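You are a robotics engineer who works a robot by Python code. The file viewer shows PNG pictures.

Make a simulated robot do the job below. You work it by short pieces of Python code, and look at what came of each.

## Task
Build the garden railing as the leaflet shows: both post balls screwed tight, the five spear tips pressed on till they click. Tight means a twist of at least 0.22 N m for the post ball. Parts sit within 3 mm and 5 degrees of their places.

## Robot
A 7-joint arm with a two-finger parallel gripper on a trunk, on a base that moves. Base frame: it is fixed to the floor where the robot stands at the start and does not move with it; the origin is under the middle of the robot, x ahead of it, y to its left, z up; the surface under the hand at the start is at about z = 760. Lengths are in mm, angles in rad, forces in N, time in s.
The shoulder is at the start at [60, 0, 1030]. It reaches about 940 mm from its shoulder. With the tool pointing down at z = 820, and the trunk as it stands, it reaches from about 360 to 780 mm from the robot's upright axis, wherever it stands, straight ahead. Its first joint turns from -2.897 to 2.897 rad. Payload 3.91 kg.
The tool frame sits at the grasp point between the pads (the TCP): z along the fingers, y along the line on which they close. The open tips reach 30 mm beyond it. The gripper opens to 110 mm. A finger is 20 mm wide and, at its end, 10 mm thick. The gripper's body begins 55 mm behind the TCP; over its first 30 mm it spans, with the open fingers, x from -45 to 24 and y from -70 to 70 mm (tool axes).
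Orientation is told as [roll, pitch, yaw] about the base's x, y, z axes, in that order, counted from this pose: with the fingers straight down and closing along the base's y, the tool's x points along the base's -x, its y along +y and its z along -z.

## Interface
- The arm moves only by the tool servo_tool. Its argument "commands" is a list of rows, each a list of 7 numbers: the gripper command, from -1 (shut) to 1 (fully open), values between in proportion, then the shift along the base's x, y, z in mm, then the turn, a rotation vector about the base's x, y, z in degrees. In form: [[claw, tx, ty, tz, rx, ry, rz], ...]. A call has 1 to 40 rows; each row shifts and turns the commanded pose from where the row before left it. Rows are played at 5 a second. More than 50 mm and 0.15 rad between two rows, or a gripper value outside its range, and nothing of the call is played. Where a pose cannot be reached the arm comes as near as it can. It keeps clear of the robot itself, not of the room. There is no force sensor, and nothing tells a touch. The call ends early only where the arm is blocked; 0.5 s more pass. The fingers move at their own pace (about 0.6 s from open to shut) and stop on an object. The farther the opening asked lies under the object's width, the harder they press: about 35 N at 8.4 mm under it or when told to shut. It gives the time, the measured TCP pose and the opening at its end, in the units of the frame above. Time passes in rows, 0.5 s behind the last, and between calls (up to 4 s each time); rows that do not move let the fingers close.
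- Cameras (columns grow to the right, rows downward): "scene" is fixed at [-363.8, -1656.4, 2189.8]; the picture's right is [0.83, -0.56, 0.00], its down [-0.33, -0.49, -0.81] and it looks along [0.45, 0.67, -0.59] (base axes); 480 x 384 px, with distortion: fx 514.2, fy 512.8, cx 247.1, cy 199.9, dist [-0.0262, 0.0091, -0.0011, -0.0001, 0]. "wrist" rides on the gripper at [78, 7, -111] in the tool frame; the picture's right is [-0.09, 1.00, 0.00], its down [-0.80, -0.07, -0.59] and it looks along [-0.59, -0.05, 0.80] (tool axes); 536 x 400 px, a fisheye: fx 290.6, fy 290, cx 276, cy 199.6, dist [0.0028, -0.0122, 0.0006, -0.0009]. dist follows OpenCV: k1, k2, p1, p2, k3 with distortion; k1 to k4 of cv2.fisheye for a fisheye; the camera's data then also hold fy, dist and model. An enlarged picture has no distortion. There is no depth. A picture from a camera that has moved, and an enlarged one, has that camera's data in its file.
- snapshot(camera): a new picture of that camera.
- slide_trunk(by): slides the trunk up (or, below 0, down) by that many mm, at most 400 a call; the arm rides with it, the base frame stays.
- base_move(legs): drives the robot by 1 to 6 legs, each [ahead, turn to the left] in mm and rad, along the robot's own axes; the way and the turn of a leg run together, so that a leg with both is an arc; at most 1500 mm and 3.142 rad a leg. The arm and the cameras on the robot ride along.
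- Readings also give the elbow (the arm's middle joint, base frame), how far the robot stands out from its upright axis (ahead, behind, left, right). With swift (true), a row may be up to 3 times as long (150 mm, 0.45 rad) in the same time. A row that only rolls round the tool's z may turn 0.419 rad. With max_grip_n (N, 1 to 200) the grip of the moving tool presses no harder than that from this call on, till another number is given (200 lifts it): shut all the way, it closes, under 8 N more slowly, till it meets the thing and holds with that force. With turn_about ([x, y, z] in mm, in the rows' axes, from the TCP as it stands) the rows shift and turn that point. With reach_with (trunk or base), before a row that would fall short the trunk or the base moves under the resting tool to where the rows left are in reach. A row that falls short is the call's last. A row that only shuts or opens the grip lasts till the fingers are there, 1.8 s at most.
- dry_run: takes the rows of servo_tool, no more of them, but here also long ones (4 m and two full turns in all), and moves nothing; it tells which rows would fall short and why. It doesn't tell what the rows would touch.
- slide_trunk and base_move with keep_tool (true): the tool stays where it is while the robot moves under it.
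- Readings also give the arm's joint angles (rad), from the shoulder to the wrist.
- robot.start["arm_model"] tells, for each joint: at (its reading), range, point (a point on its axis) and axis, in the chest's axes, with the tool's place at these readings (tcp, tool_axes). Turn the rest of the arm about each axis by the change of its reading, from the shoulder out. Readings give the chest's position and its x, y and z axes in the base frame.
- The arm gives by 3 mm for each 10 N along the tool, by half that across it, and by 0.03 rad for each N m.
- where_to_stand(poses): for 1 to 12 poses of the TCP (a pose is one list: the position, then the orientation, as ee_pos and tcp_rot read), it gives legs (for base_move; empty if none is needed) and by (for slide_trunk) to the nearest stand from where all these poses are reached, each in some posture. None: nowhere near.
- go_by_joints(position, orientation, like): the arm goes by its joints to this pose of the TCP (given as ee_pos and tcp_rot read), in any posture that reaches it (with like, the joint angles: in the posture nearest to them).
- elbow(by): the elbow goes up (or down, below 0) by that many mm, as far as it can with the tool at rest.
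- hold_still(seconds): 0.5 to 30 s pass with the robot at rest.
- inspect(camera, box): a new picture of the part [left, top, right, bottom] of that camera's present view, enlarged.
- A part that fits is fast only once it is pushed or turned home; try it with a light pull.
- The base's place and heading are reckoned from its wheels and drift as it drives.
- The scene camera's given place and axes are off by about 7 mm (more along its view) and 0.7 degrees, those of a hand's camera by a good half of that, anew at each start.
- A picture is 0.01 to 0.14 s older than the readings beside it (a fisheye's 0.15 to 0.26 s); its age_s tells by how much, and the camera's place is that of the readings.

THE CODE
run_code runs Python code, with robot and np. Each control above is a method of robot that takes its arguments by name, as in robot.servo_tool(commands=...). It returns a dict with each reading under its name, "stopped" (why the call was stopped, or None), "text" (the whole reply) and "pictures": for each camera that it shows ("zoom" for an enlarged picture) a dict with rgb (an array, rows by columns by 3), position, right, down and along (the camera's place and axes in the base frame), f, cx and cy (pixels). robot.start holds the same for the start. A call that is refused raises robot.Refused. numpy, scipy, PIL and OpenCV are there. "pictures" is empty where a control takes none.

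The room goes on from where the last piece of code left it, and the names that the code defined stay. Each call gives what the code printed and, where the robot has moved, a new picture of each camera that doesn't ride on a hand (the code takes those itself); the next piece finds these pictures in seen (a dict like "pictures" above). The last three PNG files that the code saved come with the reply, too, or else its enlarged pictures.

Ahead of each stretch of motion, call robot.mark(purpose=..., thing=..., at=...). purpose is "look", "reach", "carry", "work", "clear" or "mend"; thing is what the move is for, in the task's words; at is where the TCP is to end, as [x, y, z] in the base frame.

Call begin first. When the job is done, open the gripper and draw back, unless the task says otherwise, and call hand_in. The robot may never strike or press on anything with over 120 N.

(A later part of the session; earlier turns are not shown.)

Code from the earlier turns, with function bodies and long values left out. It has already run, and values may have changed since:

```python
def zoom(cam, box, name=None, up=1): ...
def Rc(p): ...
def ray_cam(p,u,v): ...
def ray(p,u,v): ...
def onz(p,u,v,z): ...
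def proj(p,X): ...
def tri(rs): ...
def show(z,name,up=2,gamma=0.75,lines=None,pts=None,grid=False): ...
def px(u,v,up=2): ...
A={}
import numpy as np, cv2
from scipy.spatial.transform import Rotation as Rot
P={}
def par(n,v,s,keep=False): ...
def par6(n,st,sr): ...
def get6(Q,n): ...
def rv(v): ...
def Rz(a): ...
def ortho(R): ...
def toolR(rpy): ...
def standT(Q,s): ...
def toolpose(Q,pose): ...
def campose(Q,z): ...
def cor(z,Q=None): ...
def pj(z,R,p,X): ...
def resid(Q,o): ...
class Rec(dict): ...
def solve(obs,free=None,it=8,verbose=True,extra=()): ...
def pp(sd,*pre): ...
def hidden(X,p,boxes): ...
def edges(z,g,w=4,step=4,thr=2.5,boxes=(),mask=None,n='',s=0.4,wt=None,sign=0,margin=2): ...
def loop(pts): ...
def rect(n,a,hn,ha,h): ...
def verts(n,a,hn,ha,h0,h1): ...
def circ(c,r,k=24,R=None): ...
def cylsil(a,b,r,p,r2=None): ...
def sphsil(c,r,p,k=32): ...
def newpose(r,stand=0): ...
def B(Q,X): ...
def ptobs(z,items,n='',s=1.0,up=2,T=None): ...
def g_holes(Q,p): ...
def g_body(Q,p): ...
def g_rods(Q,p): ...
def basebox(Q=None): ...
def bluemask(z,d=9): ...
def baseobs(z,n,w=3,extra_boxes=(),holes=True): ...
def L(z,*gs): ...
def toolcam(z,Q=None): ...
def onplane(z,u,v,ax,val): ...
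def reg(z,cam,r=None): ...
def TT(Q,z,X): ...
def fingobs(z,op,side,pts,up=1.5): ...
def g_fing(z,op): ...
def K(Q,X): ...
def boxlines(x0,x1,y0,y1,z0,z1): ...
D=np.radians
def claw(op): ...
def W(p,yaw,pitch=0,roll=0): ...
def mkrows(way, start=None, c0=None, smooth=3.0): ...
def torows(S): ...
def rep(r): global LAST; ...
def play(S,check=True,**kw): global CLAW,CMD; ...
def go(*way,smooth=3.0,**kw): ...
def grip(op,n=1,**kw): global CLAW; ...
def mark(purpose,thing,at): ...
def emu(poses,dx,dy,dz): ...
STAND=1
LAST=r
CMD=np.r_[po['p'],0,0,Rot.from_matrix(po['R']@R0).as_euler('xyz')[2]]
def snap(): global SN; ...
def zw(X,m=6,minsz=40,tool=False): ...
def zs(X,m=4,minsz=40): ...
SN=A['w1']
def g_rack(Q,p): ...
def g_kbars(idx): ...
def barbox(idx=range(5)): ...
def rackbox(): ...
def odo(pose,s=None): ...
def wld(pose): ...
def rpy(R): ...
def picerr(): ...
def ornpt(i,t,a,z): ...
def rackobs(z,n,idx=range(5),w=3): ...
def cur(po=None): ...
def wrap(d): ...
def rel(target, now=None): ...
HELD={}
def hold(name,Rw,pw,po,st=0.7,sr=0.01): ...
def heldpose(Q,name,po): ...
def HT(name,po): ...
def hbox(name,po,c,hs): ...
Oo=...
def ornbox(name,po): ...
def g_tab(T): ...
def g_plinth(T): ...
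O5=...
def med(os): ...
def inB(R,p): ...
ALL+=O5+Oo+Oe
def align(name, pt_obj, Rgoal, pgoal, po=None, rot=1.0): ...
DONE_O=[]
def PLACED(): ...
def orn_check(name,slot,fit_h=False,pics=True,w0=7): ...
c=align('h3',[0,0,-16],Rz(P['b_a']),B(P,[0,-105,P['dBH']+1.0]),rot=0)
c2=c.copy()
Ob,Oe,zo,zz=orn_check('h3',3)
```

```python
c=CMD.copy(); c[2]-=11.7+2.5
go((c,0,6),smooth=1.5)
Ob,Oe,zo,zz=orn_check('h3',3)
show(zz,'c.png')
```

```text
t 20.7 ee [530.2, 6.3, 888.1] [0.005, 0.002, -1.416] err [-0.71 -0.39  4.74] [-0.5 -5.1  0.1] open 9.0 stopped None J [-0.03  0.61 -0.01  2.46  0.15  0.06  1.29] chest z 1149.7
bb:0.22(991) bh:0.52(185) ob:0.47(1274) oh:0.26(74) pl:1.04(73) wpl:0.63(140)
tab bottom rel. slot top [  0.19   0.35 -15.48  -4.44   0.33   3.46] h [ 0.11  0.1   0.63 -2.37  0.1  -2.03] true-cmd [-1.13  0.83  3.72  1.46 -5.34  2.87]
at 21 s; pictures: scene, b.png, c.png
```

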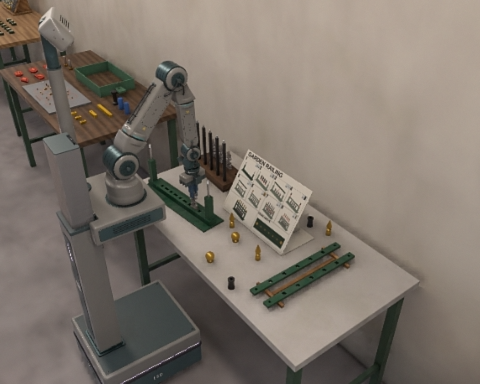

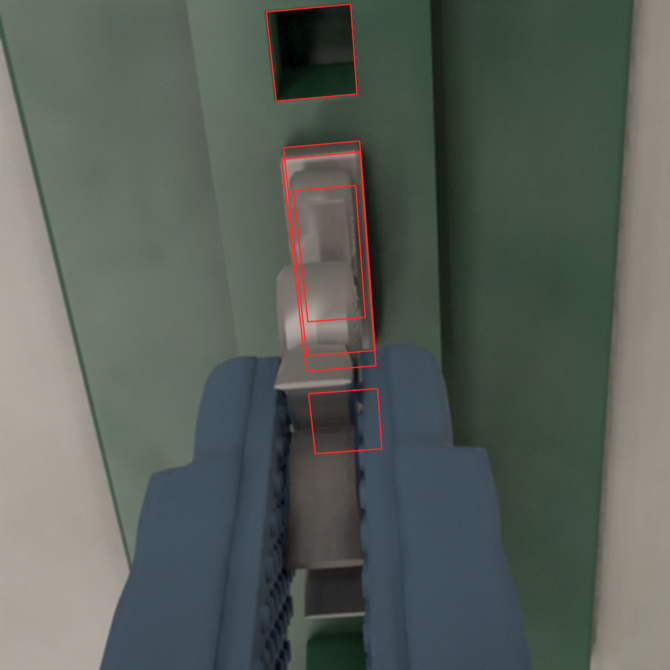

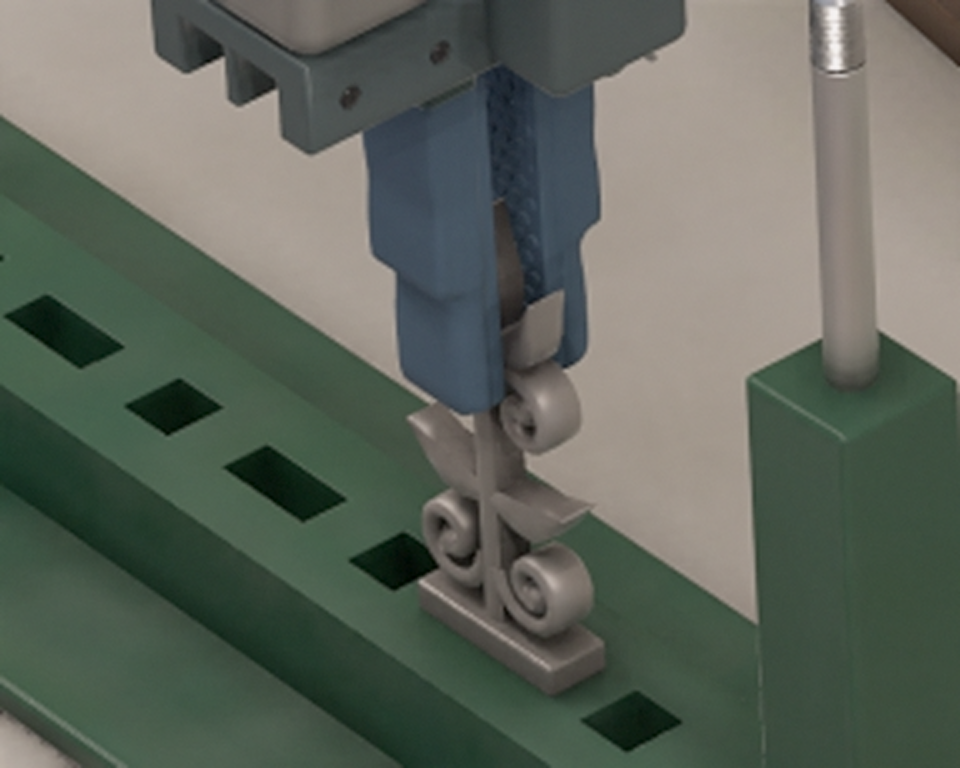

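```python
DONE_O=[3]
def orn_world(i): return K(P,[P['kO'],(1.5-i)*P['kOP'],P['kH']])
def orn_pose(i,pitch=0,da=0): return W(orn_world(i)+Rz(P['k_a'])@[0,da,93],-np.pi/2+P['k_a'],pitch)
def orn_approach(i,pitch=0,da=0):
    g=odo(orn_pose(i,pitch,da))
    a=CMD.copy(); a[2]+=3
    mark('clear','ornament',CMD+[0,0,60,0,0,0])
    b=CMD.copy(); b[2]+=60
    c=CMD.copy(); c[2]=1085; c[0]+=110; c[1]+=(g[1]-CMD[1])*.4
    d=g.copy(); d[2]=1090; e=g.copy(); e[2]+=90; h=g.copy(); h[2]+=42
    S=mkrows([(a,30,1.5),(b,30,25),(c,30,45),(d,30,45),(e,30,45),(h,30,25)])
    mark('reach','ornament',g)
    play(S)
    return orn_locate(i,pitch,da)
def orn_locate(i,pitch=0,da=0,pics=True):
    snap(); a=(1.5-i)*P['kOP']; po=SN['pose']
    zo=zw(K(P,[[55,a-35,40],[105,a-35,40],[80,a+35,40],[80,a,145],[80,a-25,135]]))
    zb=zw(K(P,[[-30,a-50,40],[-30,a+100,40],[0,a,160],[110,a+100,40],[110,a-50,40]]))
    T=lambda Q,X:K(Q,np.asarray(X,float)+[Q['kO'],(1.5-i)*Q['kOP'],Q['kH']])
    bx=[(Rz(P['k_a']),T(P,[0,0,3.3]),[6.9,20,3.3]),(Rz(P['k_a']),T(P,[0,0,48]),[5.5,17,45])]
    for w_ in(7,3):
        Ok=rackobs(zb,'b',w=w_)+rackobs(zo,'o',w=w_)
        sd=solve(Ok,free=[f"n{po['id']}_"],verbose=False)
    med(Ok); print('to grasp',wrap(orn_pose(i,pitch,da)-cur())*[1,1,1,1e3,1e3,1e3],'true-cmd',wrap(cur()-wld(CMD))*[1,1,1,1e3,1e3,1e3])
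    if pics: show(cor(zo),'b.png',up=1.25,lines=L(zo,g_plinth(T)),pts=T(P,[[s*P['kOT'],0,P['oH']] for s in(-1,1)]+[[s*P['oT'],t*P['oA'],P['oZ']] for s in(-1,1) for t in(-1,1)]))
    return Ok
Ok=orn_approach(2); ALL+=Ok
z=zs(B(P,[[0,-105,20],[0,-105,140]])); show(z,'c.png',up=1.25)
```

```text
t 25.4 ee [837.8, 193.3, 937.8] [-0.003, -0.003, -1.583] err [-1.35  0.45  0.55] [-3.   3.  -1.8] open 30.4 stopped None J [-0.36  1.02 -0.12  1.18  0.12  0.95  1.82] chest z 1150.0
bk:0.11(107) bbars:0.21(578) ok:0.37(42)
to grasp [  1.39  -0.7  -43.8    3.93   3.79  -0.48] true-cmd [-1.39  0.7   1.8  -3.93 -3.79  0.48]
at 25 s; pictures: scene, b.png, c.png
```

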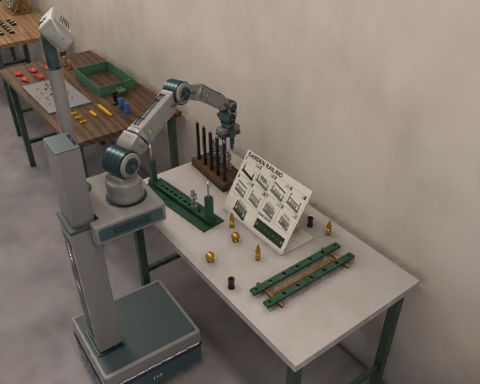

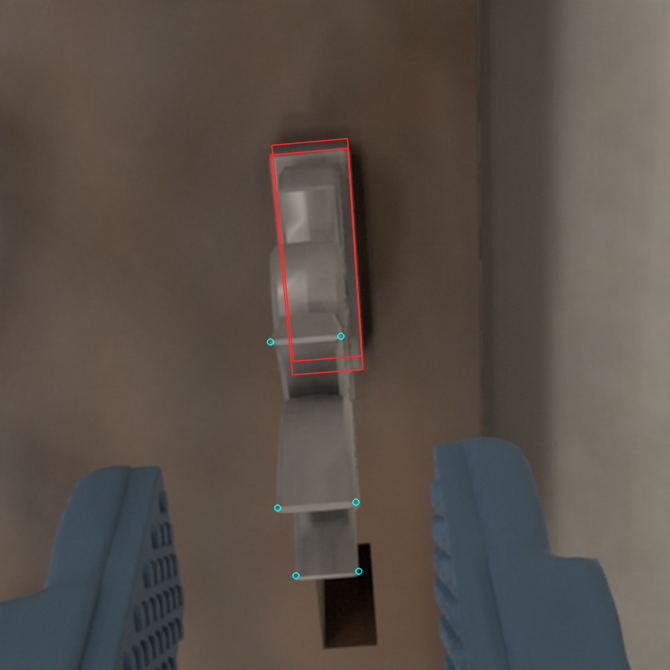

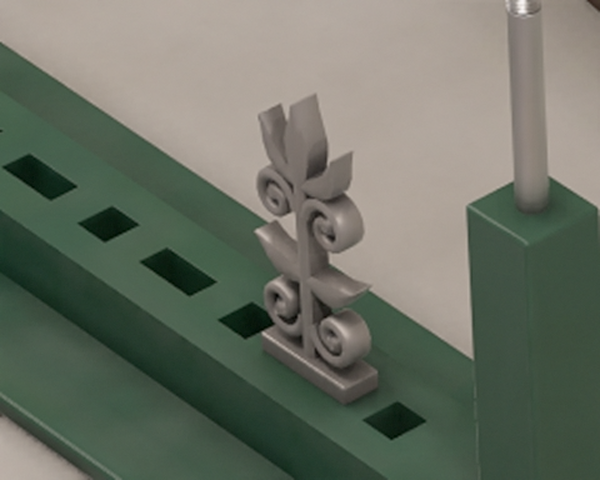

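```python
def orn_pick(i,pitch=0,da=0):
    c=rel(orn_pose(i,pitch,da)); c[3:]=CMD[3:]+0.5*(c[3:]-CMD[3:])
    go((c,22,20),smooth=2); grip(0)
    Ok=orn_locate(i,pitch,da,pics=False)
    hold(f'h{i}',Rz(P['k_a']),orn_world(i),SN['pose'],st=[0.5,0.4,0.4],sr=[0.004,0.008,0.008])
    assert 7<LAST['opening']<12
    return Ok
def goal_tool(name,pt_obj,Rgoal,pgoal,near=None):
    Rh,ph=HELD[name]; e=get6(P,name+'_'); Ro=Rh@rv(e[3:]); po_=ph+Rh@e[:3]+Ro@np.array(pt_obj,float)
    Rt=Rgoal@Ro.T; q=odo(np.r_[np.array(pgoal)-Rt@po_,rpy(Rt)]); n=CMD[5] if near is None else near
    q[5]=n+(q[5]-n+np.pi)%(2*np.pi)-np.pi; return q
def orn_carry(i,dy=0):
    h=goal_tool(f'h{i}',[0,0,-16],Rz(P['b_a']),B(P,[0,(1.5-i)*70,P['dBH']+9]))
    mark('carry','ornament',h-[0,0,25,0,0,0])
    a=CMD.copy(); a[2]+=25; b=CMD.copy(); b[2]+=270; b[1]+=dy
    c=h.copy(); c[0]=690; c[1]=(b[1]+h[1])/2; c[2]=b[2]
    d=h.copy(); d[2]+=125; e=h.copy(); e[2]+=20
    go((a,0,18),(b,0,45),(c,0,45),(d,0,45),(e,0,35),(h,0,10))
    return orn_check(f'h{i}',i,fit_h=True)
Ok=orn_pick(2); ALL+=Ok
Ob,Oe,zo,zz=orn_carry(2)
```

```text
t 27.3 ee [840.7, 191.0, 893.4] [0.001, 0.004, -1.584] err [ 0.15 -1.15 -0.05] [ 2.1  0.9 -2.5] open 22.2 stopped None J [-0.36  1.1  -0.11  1.16  0.13  0.89  1.8 ] chest z 1150.0
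t 27.9 ee [840.7, 191.2, 893.3] [0.001, 0.003, -1.584] err [ 0.15 -0.95 -0.15] [ 1.1  1.  -2.5] open 9.5 stopped None J [-0.36  1.1  -0.11  1.16  0.13  0.89  1.81] chest z 1150.0
bk:0.10(122) bbars:0.26(775) ok:0.15(26) obars:0.12(19)
to grasp [-0.11  0.4   2.5  -0.31 -3.51  0.14] true-cmd [-1.28  0.29 -0.7  -1.66  1.62  0.09]
t 32.9 ee [519.2, 76.8, 909.6] [-0.001, 0.004, -1.419] err [-0.08  0.53 -0.39] [ 0.3  1.4 -3.7] open 9.5 stopped None J [-0.28  0.54 -0.03  2.48  0.16  0.13  1.51] chest z 1149.8
bb:0.27(537) bh:0.55(224) ob:0.25(554) oh:0.33(90) tab:0.18(64) pl:0.45(69) wpl:0.82(146)
tab bottom rel. slot top [-1.69 -0.69 10.7  -7.37 23.42 -8.81] h [ 0.08 -0.15  0.37 -4.11 19.61 -8.33] true-cmd [-1.02 -0.3   1.22 -3.83 -3.25 -0.46]
at 33 s; pictures: scene, c.png, b.png
```

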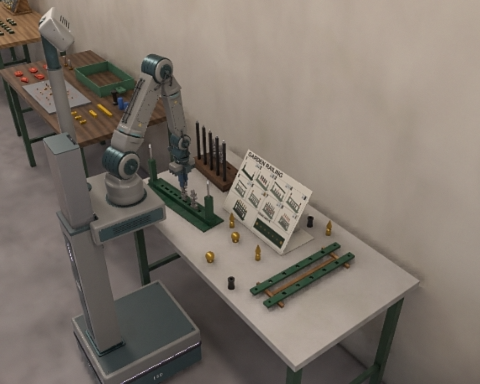

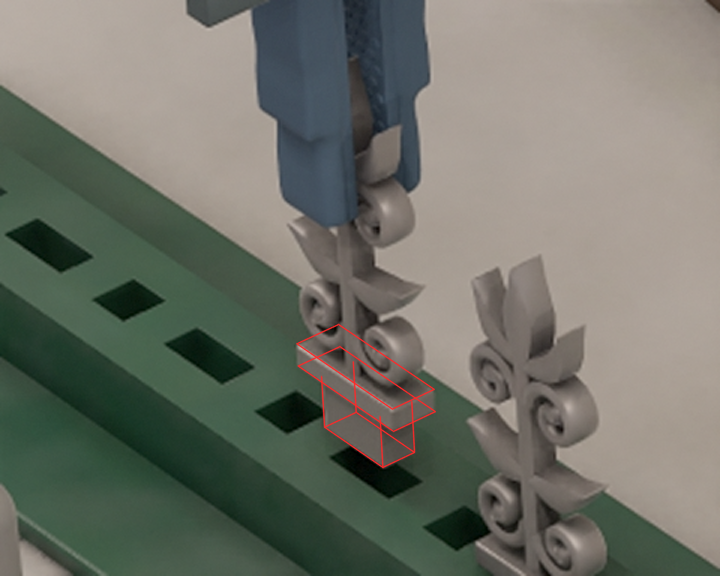

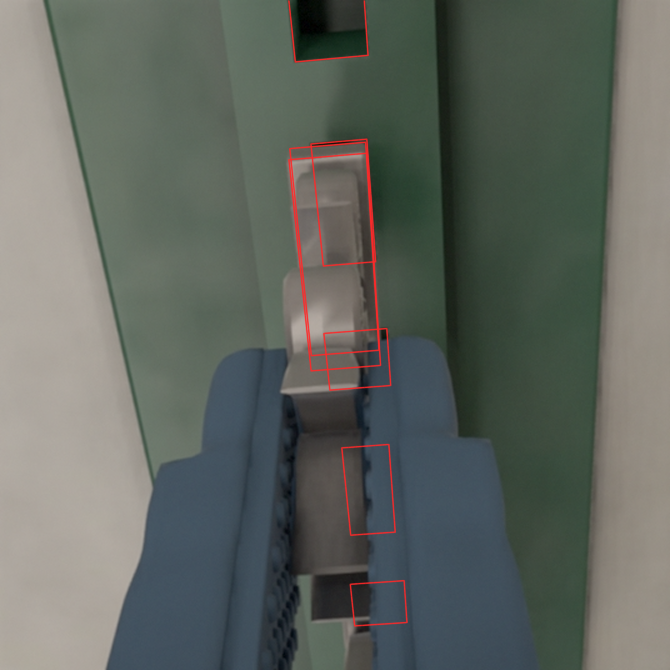

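```python
def intool(Q,name):
    Rh,ph=HELD[name]; e=get6(Q,name+'_'); return Rh@rv(e[3:]),ph+Rh@e[:3]
def flat(name,pt,ax=0,s=0.15,sr=0.002):
    def f(Q):
        R,p=intool(Q,name); return np.array([(p+R@np.array(pt,float))[1]/s,R[0,ax]/sr,R[2,ax]/sr])
    return f
_solve0=solve; EXTRA={}
def solve(obs,free=None,it=8,verbose=True,extra=()):
    ex=list(extra)+[f for n,f in EXTRA.items() if free is None or n in free]
    return _solve0(obs,free,it,verbose,ex)
print('h3 flat',flat('h3',[0,0,85])(P))
for i in(0,1,2): pass
EXTRA['h2']=flat('h2',[0,0,85])
Ob,Oe,zo,zz=orn_check('h2',2,fit_h=True,pics=False); print(EXTRA['h2'](P))
def orn_lower(i,gap,rot=0,pics=True,v=6):
    c=align(f'h{i}',[0,0,-16],Rz(P['b_a']),B(P,[0,(1.5-i)*70,P['dBH']+gap]),rot=rot); print('step',(c-CMD)*[1,1,1,1e3,1e3,1e3])
    m=c.copy(); m[2]+=0.4*(CMD[2]-c[2])
    go((m,0,v),(c,0,v),smooth=1.2)
    return orn_check(f'h{i}',i,pics=pics)
Ob,Oe,zo,zz=orn_lower(2,2)
```

```text
h3 flat [2.57 0.76 0.91]
bb:0.23(567) bh:0.55(227) ob:0.17(569) oh:0.41(89) tab:0.20(61) pl:0.69(70) wpl:0.96(142)
tab bottom rel. slot top [-1.43 -0.5  10.58 -4.22  5.92 -4.8 ] h [ 0.13 -0.03  0.37 -1.17  2.2  -3.78] true-cmd [-1.1  -0.31  1.1  -3.72 -3.04 -1.03]
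[ 1.36 -1.82  1.24]
step [ 1.34  0.72 -8.47  0.    0.    0.  ]
t 34.0 ee [518.8, 76.1, 901.7] [0.001, 0.004, -1.419] err [-1.82 -0.89  0.18] [ 0.6 -0.6 -3.7] open 9.5 stopped None J [-0.27  0.56 -0.02  2.47  0.16  0.11  1.51] chest z 1149.8
bb:0.43(586) bh:0.56(197) ob:0.50(570) oh:0.63(54) tab:0.43(57) pl:0.77(69) wpl:1.43(141)
tab bottom rel. slot top [-0.49  0.67  1.22 -8.43  6.08 -4.98] h [ 0.13 -0.03  0.37 -1.17  2.2  -3.78] true-cmd [-1.74  0.71  0.2  -3.89 -7.25 -1.2 ]
at 34 s; pictures: scene, c.png, b.png
```

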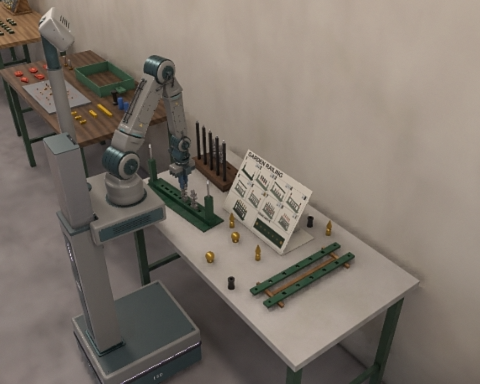

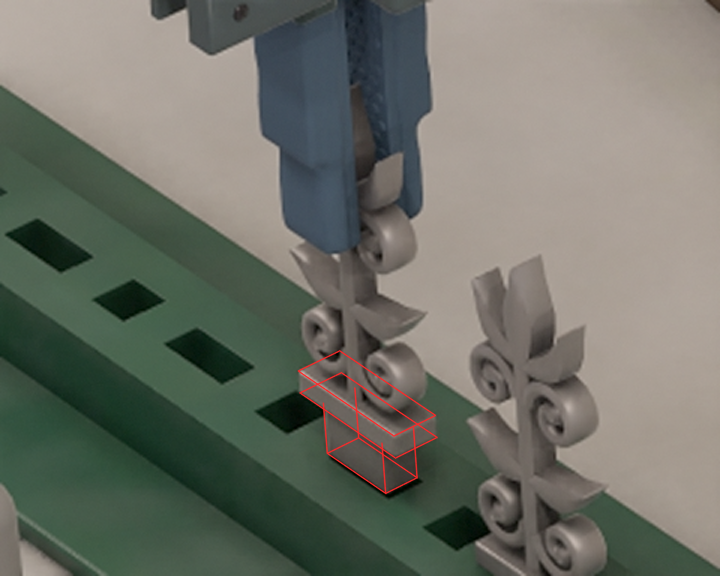

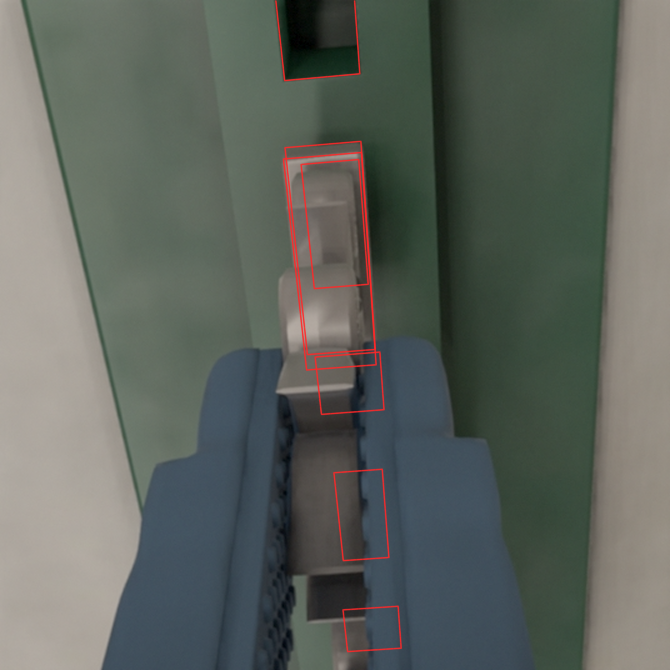

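```python
def orn_insert(i,k=0.85):
    nm=f'h{i}'; R,p=heldpose(P,nm,SN['pose']); gap=inB(R,p+R@[0,0,-16])[2]-P['dBH']
    c=align(nm,[0,0,-16],Rz(P['b_a']),B(P,[0,(1.5-i)*70,P['dBH']+gap]),rot=0); c=CMD+k*(c-CMD); c2=c.copy(); c2[2]-=gap+6
    e0=LAST['ee_pos'][2]-CMD[2]
    r=go((c,0,1.5),(c2,0,3),smooth=1)
    if r['ee_pos'][2]-CMD[2]-e0>2.8: print('BLOCKED'); return orn_check(nm,i)
    c3=CMD.copy(); c3[2]-=10+2.0
    go((c3,0,6),smooth=1.5)
    out=orn_check(nm,i,pics=False); show(out[3],'c.png',up=1.5); return out
Ob,Oe,zo,zz=orn_insert(2)
```

```text
t 35.3 ee [519.0, 75.4, 893.6] [0.001, 0.004, -1.419] err [-2.11 -1.09 -0.82] [ 0.6 -0.6 -3.7] open 9.5 stopped None J [-0.26  0.59 -0.02  2.47  0.16  0.09  1.5 ] chest z 1149.8
t 36.3 ee [520.7, 76.5, 884.9] [0.001, 0.004, -1.417] err [-0.41  0.01  2.48] [ 0.6 -0.6 -1.7] open 9.5 stopped None J [-0.26  0.62 -0.01  2.46  0.16  0.06  1.5 ] chest z 1150.0
bb:0.21(634) bh:0.62(197) ob:0.23(636) oh:0.47(81) pl:0.25(37) wpl:1.78(130)
tab bottom rel. slot top [  0.49   0.4  -16.34  -2.51   4.93  -4.52] h [ 0.13 -0.03  0.37 -1.17  2.2  -3.78] true-cmd [-1.25  0.46  1.74 -2.73 -1.34 -0.75]
at 36 s; pictures: scene, c.png
```

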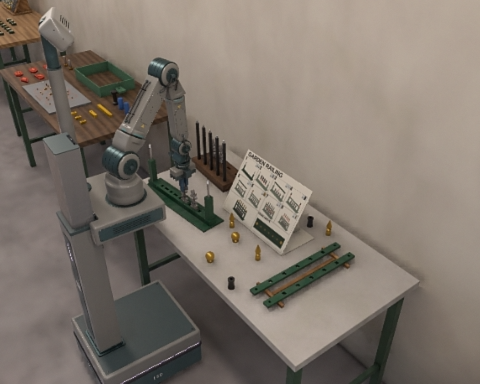

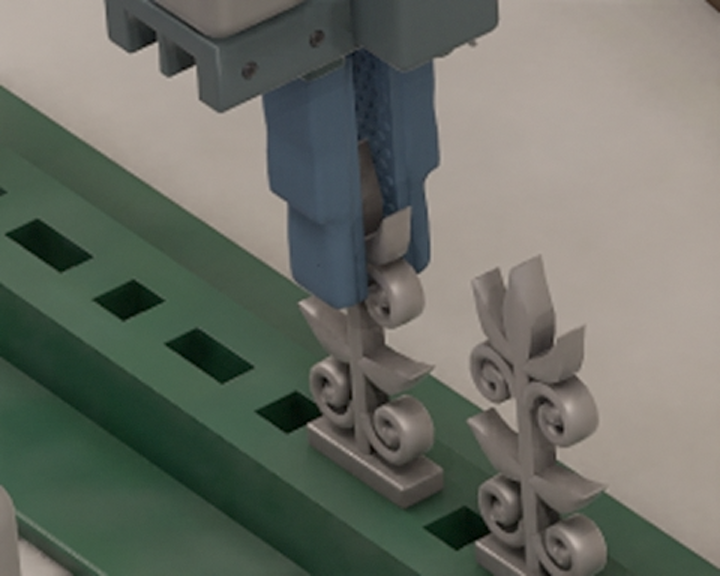

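```python
DONE_O=[3,2]
Ok=orn_approach(1); ALL+=Ok
z=zs(B(P,[[0,-105,20],[0,0,140]])); show(z,'c.png',up=1.25)
```

```text
t 41.1 ee [839.6, 266.1, 936.1] [0.0, -0.002, -1.581] err [-0.33 -0.98 -1.15] [-2.   0.   0.2] open 29.4 stopped None J [-0.47  1.1  -0.13  1.01  0.14  1.04  1.92] chest z 1150.2
bk:0.08(94) bbars:0.24(594) ok:0.52(51)
to grasp [  1.68  -0.58 -43.55   0.83   1.08  -2.6 ] true-cmd [-1.68  0.58  1.55 -0.83 -1.08  2.6 ]
at 41 s; pictures: scene, b.png, c.png
```

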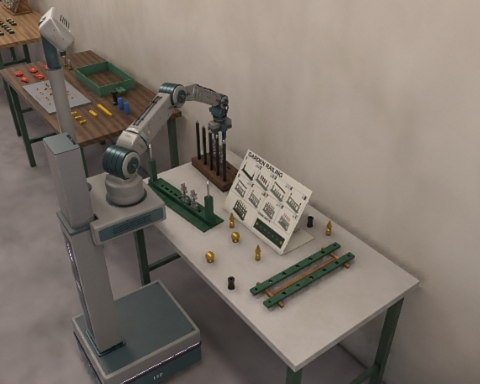

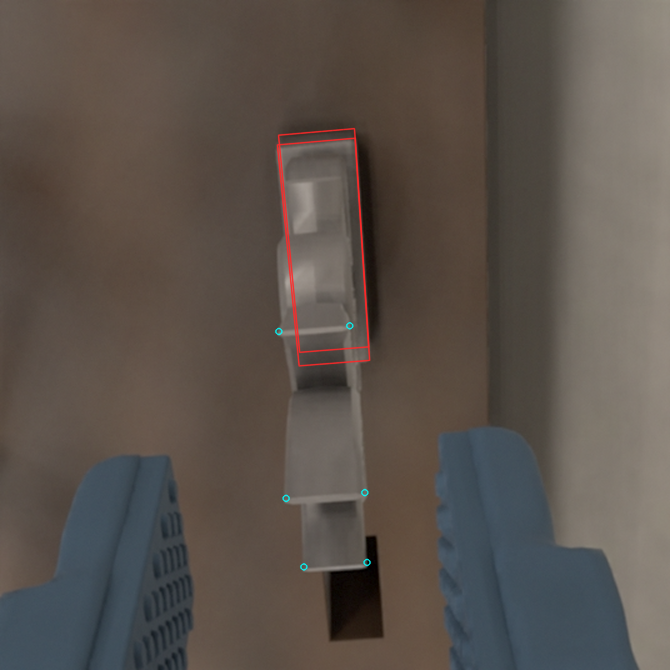

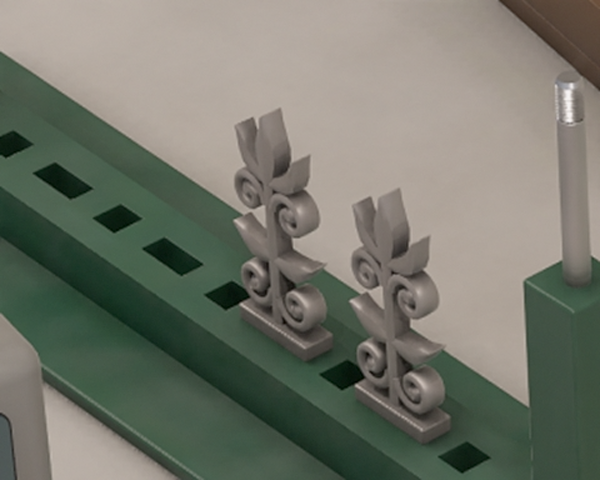

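```python
BIAS=np.array([-1.5,0.2,0.5,0,0,0])
def orn_carry(i,dy=0):
    h=goal_tool(f'h{i}',[0,0,-16],Rz(P['b_a']),B(P,[0,(1.5-i)*70,P['dBH']+4.5]))-BIAS
    mark('carry','ornament',h-[0,0,20,0,0,0])
    a=CMD.copy(); a[2]+=25; b=CMD.copy(); b[2]+=270; b[1]+=dy
    c=h.copy(); c[0]=690; c[1]=(b[1]+h[1])/2; c[2]=b[2]
    d=h.copy(); d[2]+=130; e=h.copy(); e[2]+=20
    go((a,0,18),(b,0,45),(c,0,45),(d,0,45),(e,0,35),(h,0,8))
    EXTRA[f'h{i}']=flat(f'h{i}',[0,0,85],s=0.2,sr=0.003)
    return orn_check(f'h{i}',i,fit_h=True)
Ok=orn_pick(1); ALL+=Ok
Ob,Oe,zo,zz=orn_carry(1,dy=-15)
```

```text
t 42.6 ee [840.4, 266.6, 893.2] [0.0, -0.002, -1.583] err [-1.21  0.1  -0.49] [-2.5  0.4 -0.5] open 22.7 stopped None J [-0.46  1.18 -0.13  0.99  0.14  0.98  1.92] chest z 1150.2
t 43.1 ee [840.6, 266.8, 893.1] [0.0, -0.002, -1.583] err [-1.01  0.3  -0.59] [-2.5  0.4 -0.5] open 9.5 stopped None J [-0.46  1.18 -0.13  0.99  0.14  0.99  1.92] chest z 1150.2
bk:0.09(89) bbars:0.26(564) ok:0.36(48) obars:0.16(20)
to grasp [-0.73  0.03  1.65  1.94  0.92 -2.1 ] true-cmd [-0.94  0.54 -0.09 -2.36 -1.46  3.39]
t 48.4 ee [509.3, 144.6, 906.6] [-0.001, 0.0, -1.419] err [-1.18 -1.09  0.76] [ 1.1 -0.8 -5.9] open 9.5 stopped None J [-0.5   0.56 -0.03  2.43  0.12  0.16  1.77] chest z 1149.6
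bb:0.15(328) bh:0.61(194) ob:0.17(305) oh:0.51(48) tab:0.26(61) pl:0.72(67) wpl:1.43(132)
tab bottom rel. slot top [ 0.07 -0.01  5.21 -1.65  4.93 -7.79] h [ 0.49  0.12  0.6  -0.29  6.04 -3.12] true-cmd [-1.94  0.15  0.49  1.11 -1.38 -4.67]
at 48 s; pictures: scene, c.png, b.png
```

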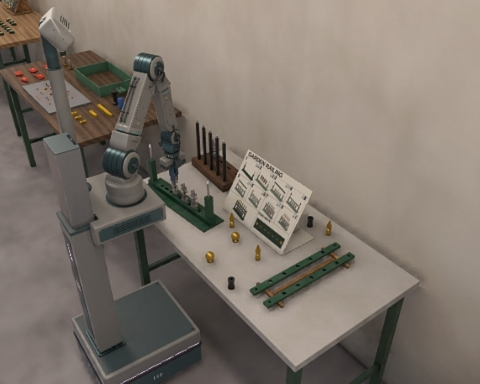

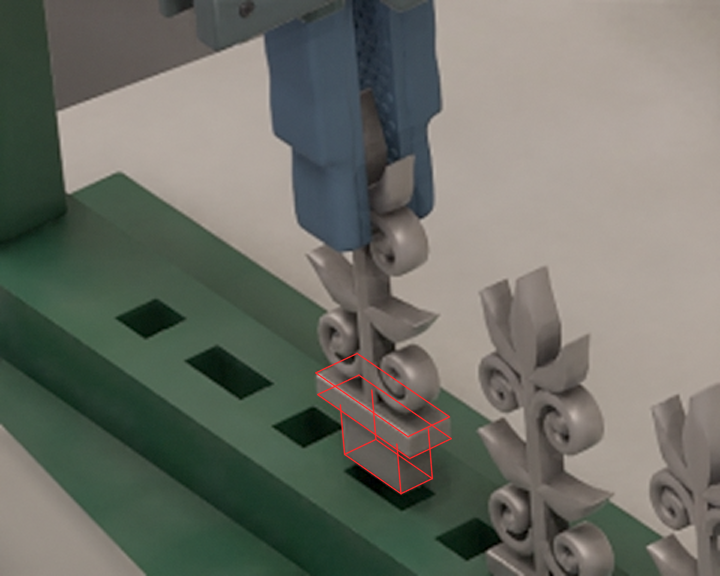

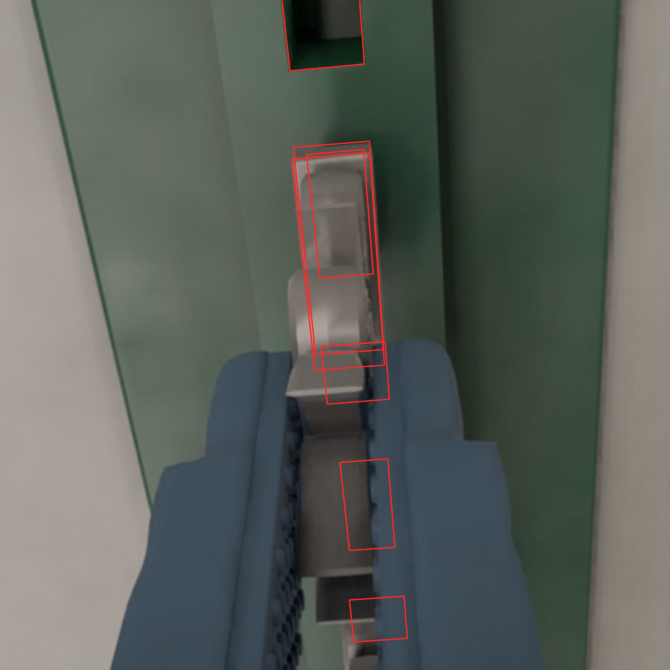

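```python
Ob,Oe,zo,zz=orn_insert(1)
```

```text
t 49.9 ee [508.3, 144.8, 894.5] [-0.003, 0.0, -1.419] err [-2.12 -0.89 -0.25] [ 0.7  1.2 -5.9] open 9.5 stopped None J [-0.49  0.6  -0.03  2.42  0.12  0.13  1.77] chest z 1149.6
t 50.7 ee [509.4, 146.9, 885.6] [-0.003, 0.0, -1.419] err [-1.02  1.21  2.85] [ 0.7  1.2 -5.9] open 9.5 stopped None J [-0.48  0.63 -0.02  2.42  0.13  0.1   1.76] chest z 1149.8
bb:0.28(317) bh:0.53(196) ob:0.57(312) oh:0.59(65) pl:0.33(62) wpl:1.99(148)
tab bottom rel. slot top [  0.42   0.13 -14.79   0.01   5.24  -6.84] h [ 0.49  0.12  0.6  -0.29  6.04 -3.12] true-cmd [-1.5   0.17  3.58  0.81  0.29 -3.73]
at 51 s; pictures: scene, c.png
```

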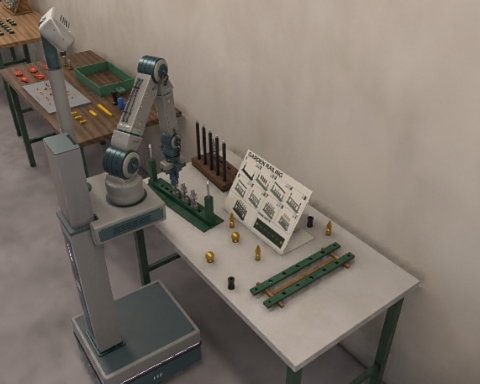

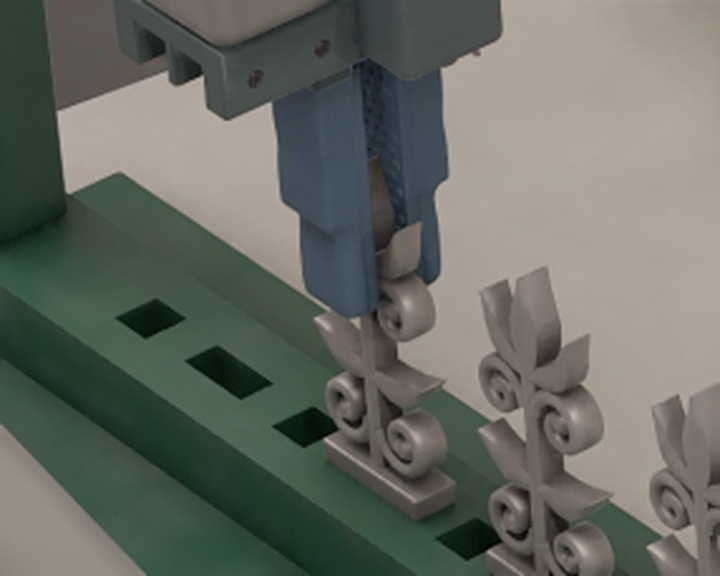

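```python
DONE_O=[3,2,1]
Ok=orn_approach(0,D(15),-4); ALL+=Ok
z=zs(B(P,[[0,-105,20],[0,60,140]])); 
Ts=[(lambda Q,X,i=i:B(Q,np.asarray(X,float)+[0,(1.5-i)*70,Q['dBH']])) for i in DONE_O]
show(cor(z),'c.png',up=2,pts=np.concatenate([T(P,[[s*P['kOT'],0,100] for s in(-1,1)]+[[-P['oPT'],-P['oPL'],0],[P['oPT'],-P['oPL'],0]]) for T in Ts]))
```

```text
t 55.6 ee [841.8, 338.1, 937.8] [0.002, 0.26, -1.582] err [1.14 0.78 0.55] [-1.8 -1.9 -1.3] open 29.6 stopped None J [-0.44  1.13 -0.02  0.95  0.31  0.96  1.85] chest z 1149.7
bk:0.12(105) bbars:0.17(251) ok:0.33(27)
to grasp [  0.64  -0.91 -42.51  -3.37   3.63  -1.75] true-cmd [-0.64  0.91  0.51  3.37 -3.63  1.75]
at 56 s; pictures: scene, b.png, c.png
```

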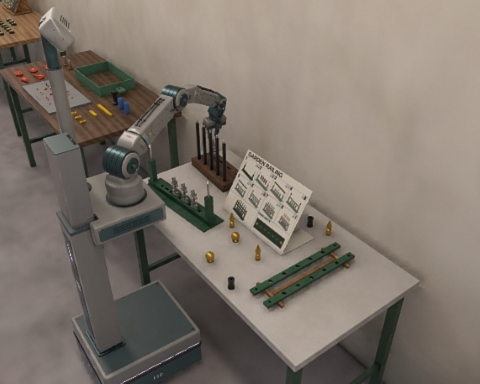

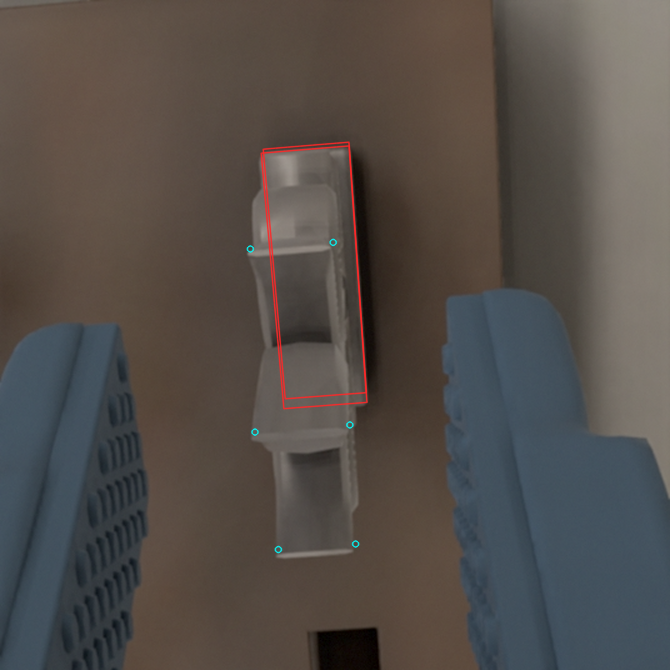

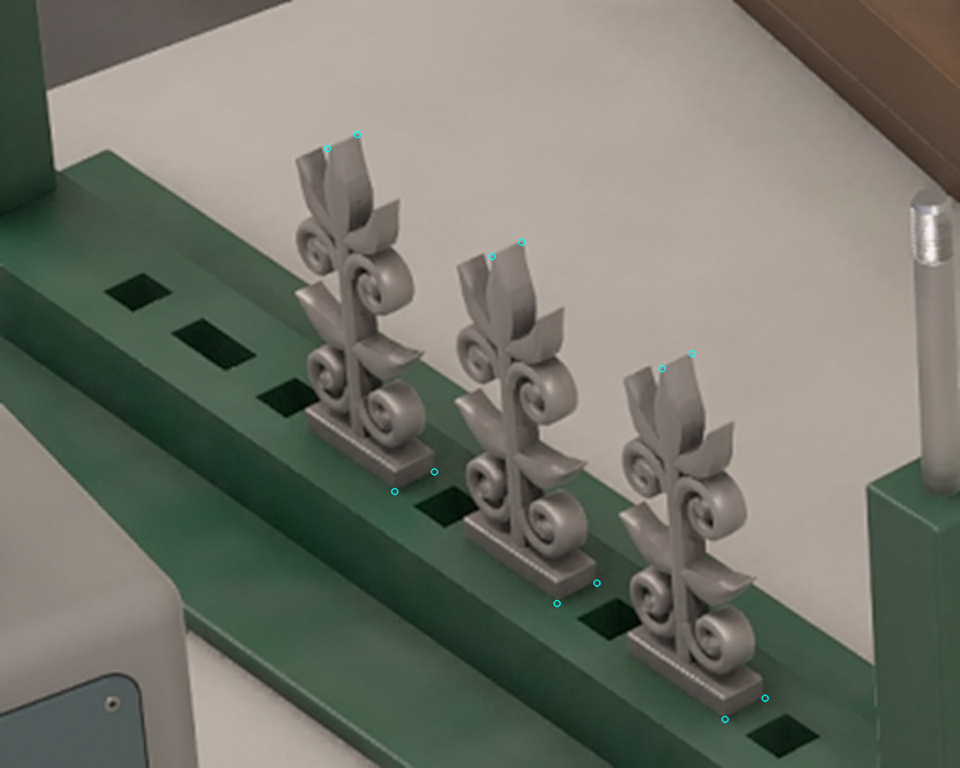

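```python
Ok=orn_pick(0,D(15),-4); ALL+=Ok
Ob,Oe,zo,zz=orn_carry(0,dy=-45)
```

```text
t 57.1 ee [840.1, 337.7, 894.9] [-0.007, 0.263, -1.585] err [-1.21  1.29  0.16] [-0.6  5.1 -1.5] open 21.8 stopped None J [-0.44  1.21 -0.01  0.93  0.32  0.92  1.83] chest z 1149.7
t 57.7 ee [840.7, 335.2, 895.0] [-0.006, 0.264, -1.584] err [-0.61 -1.21  0.26] [ 0.4  4.2 -0.8] open 9.5 stopped None J [-0.43  1.21 -0.01  0.93  0.32  0.92  1.83] chest z 1149.7
bk:0.11(94) bbars:0.19(596) ok:0.42(47)
to grasp [ 0.3  -0.55  0.4   5.06 -0.86  0.63] true-cmd [-0.94  1.45  0.1  -3.38 -0.96  0.24]
t 63.2 ee [498.7, 210.1, 906.7] [-0.011, 0.266, -1.422] err [-0.44 -1.19 -0.39] [ 2.4  6.2 -4.7] open 9.5 stopped None J [-0.19  0.62  0.35  2.41  0.67  0.09  1.22] chest z 1150.4
bb:0.12(276) bh:0.10(57) ob:0.08(99) oh:0.17(88) tab:0.23(61) pl:0.74(65) wpl:1.17(83)
tab bottom rel. slot top [-0.84 -0.06  5.1   3.15 12.47 -8.19] h [-0.57 -0.38  1.33  2.5   8.   -4.28] true-cmd [-1.22  0.46 -0.36 -4.63  0.63 -5.11]
at 63 s; pictures: scene, c.png, b.png
```

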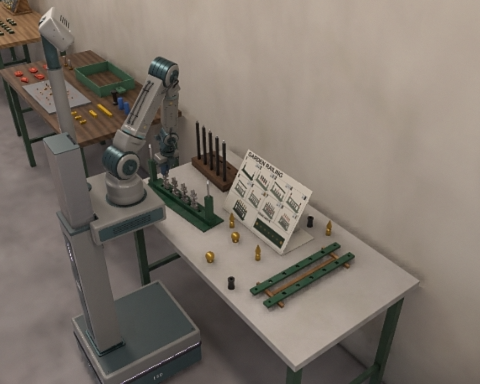

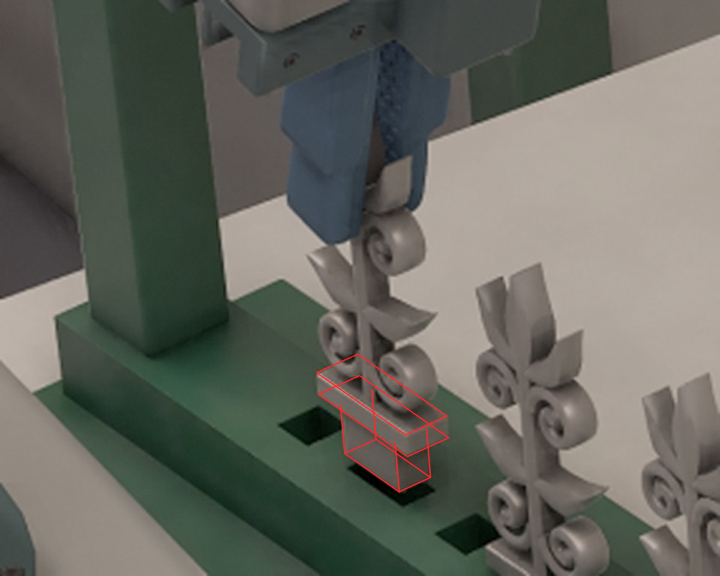

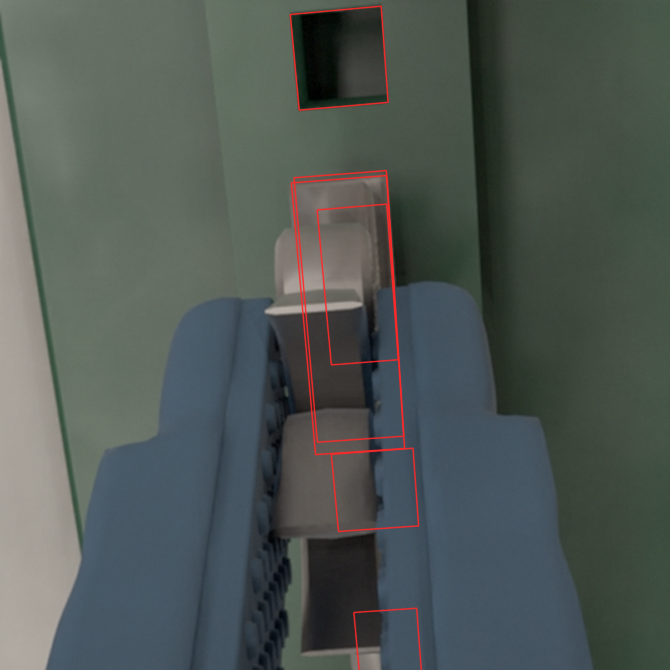

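```python
Ob,Oe,zo,zz=orn_insert(0,k=0.9)
```

```text
t 64.5 ee [499.4, 212.0, 896.4] [-0.007, 0.266, -1.422] err [-0.48  0.54  0.29] [ 3.   2.4 -5.7] open 9.5 stopped None J [-0.16  0.66  0.37  2.4   0.67  0.05  1.21] chest z 1150.4
t 65.4 ee [500.3, 211.1, 886.0] [-0.009, 0.264, -1.424] err [ 0.42 -0.36  1.89] [ 0.8  4.  -7.2] open 9.5 stopped None J [-0.15  0.7   0.38  2.4   0.67  0.02  1.2 ] chest z 1150.3
bb:0.45(267) bh:0.16(59) ob:0.43(84) oh:0.13(78) pl:0.44(62) wpl:1.32(85)
tab bottom rel. slot top [  0.02  -0.02 -14.4    5.6   14.92  -9.29] h [-0.57 -0.38  1.33  2.5   8.   -4.28] true-cmd [-0.82  0.24  3.12 -7.18  3.07 -6.89]
at 65 s; pictures: scene, c.png
```

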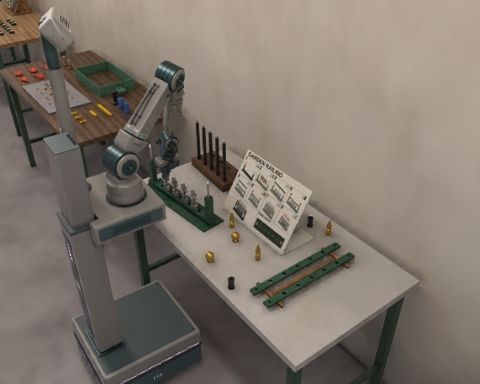

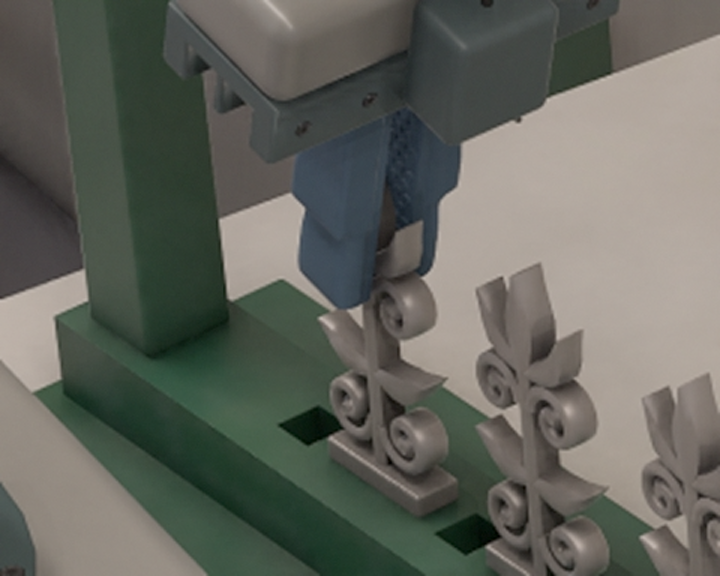

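```python
DONE_O=[3,2,1,0]
sd=solve(ALL,verbose=False,it=4); pp(sd,'b_','tz','st','wc','sc','d')
c=cor(A['s_rob']); print('mast',onz(c,*px(185,240),870),'leg foot',[onz(c,*px(*q),0) for q in[(495,491),(512,485),(487,480)]])
c=cor(A['w2']); print('table back edge',[onz(c,*px(*q),P['tz']) for q in[(755,20),(760,200),(750,440)]])
print('wall line',[onz(c,*px(*q),0) for q in[(766,20),(773,200),(760,440)]])
A['s_r1']=reg(zoom('scene',[244,262,304,314]),'scene'); A['s_r2']=reg(zoom('scene',[304,234,364,282]),'scene')
show(A['s_r1'],'a.png'); show(A['s_r2'],'b.png'); show(A['w1r1'],'c.png',up=1.5)
```

```text
b_a=0.1559±0.0017  b_x=515.37±0.72  b_y=112.09±0.57  dBH=32.51±0.53  dBL=231.96±0.17  dBW=19.96±0.02  dHP=69.98±0.03  dHS=6.99±0.01  dPH=13.56±0.03  dPL=239.72±0.13  dPS=210.08±0.09  dPT=6.26±0.53  dPW=59.42±0.03  dPZ=147.98±0.55  dRR=4.93±0.02  dRZ=233.67±0.84  dSL=12.62±0.01  dSW=5.59±0.01  sc0=6.13±2.98  sc1=-1.18±1.04  sc2=-6.25±1.29  sc3=0.0033±0.0004  sc4=0.0171±0.0014  sc5=-0.0001±0.0010  st1_a=0.0003±0.0017  st1_x=1.82±0.66  st1_y=0.71±0.95  tz=762.08±0.71  wc0=-2.64±0.26  wc1=1.04±0.11  wc2=-1.47±0.48  wc3=-0.0046±0.0005  wc4=0.0057±0.0006  wc5=-0.0033±0.0004
mast [-58.4 153.3 870. ] leg foot [array([362.67, 333.71,   0.  ]), array([393.78, 329.72,   0.  ]), array([362.61, 365.61,   0.  ])]
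table back edge [array([993.69, 198.96, 762.08]), array([998.9 ,  58.68, 762.08]), array([1012.47, -187.54,  762.08])]
wall line [array([1277.02,  203.38,    0.  ]), array([1298.87, -192.7 ,    0.  ]), array([1336.89, -888.19,    0.  ])]
at 65 s; pictures: a.png, b.png, c.png
```

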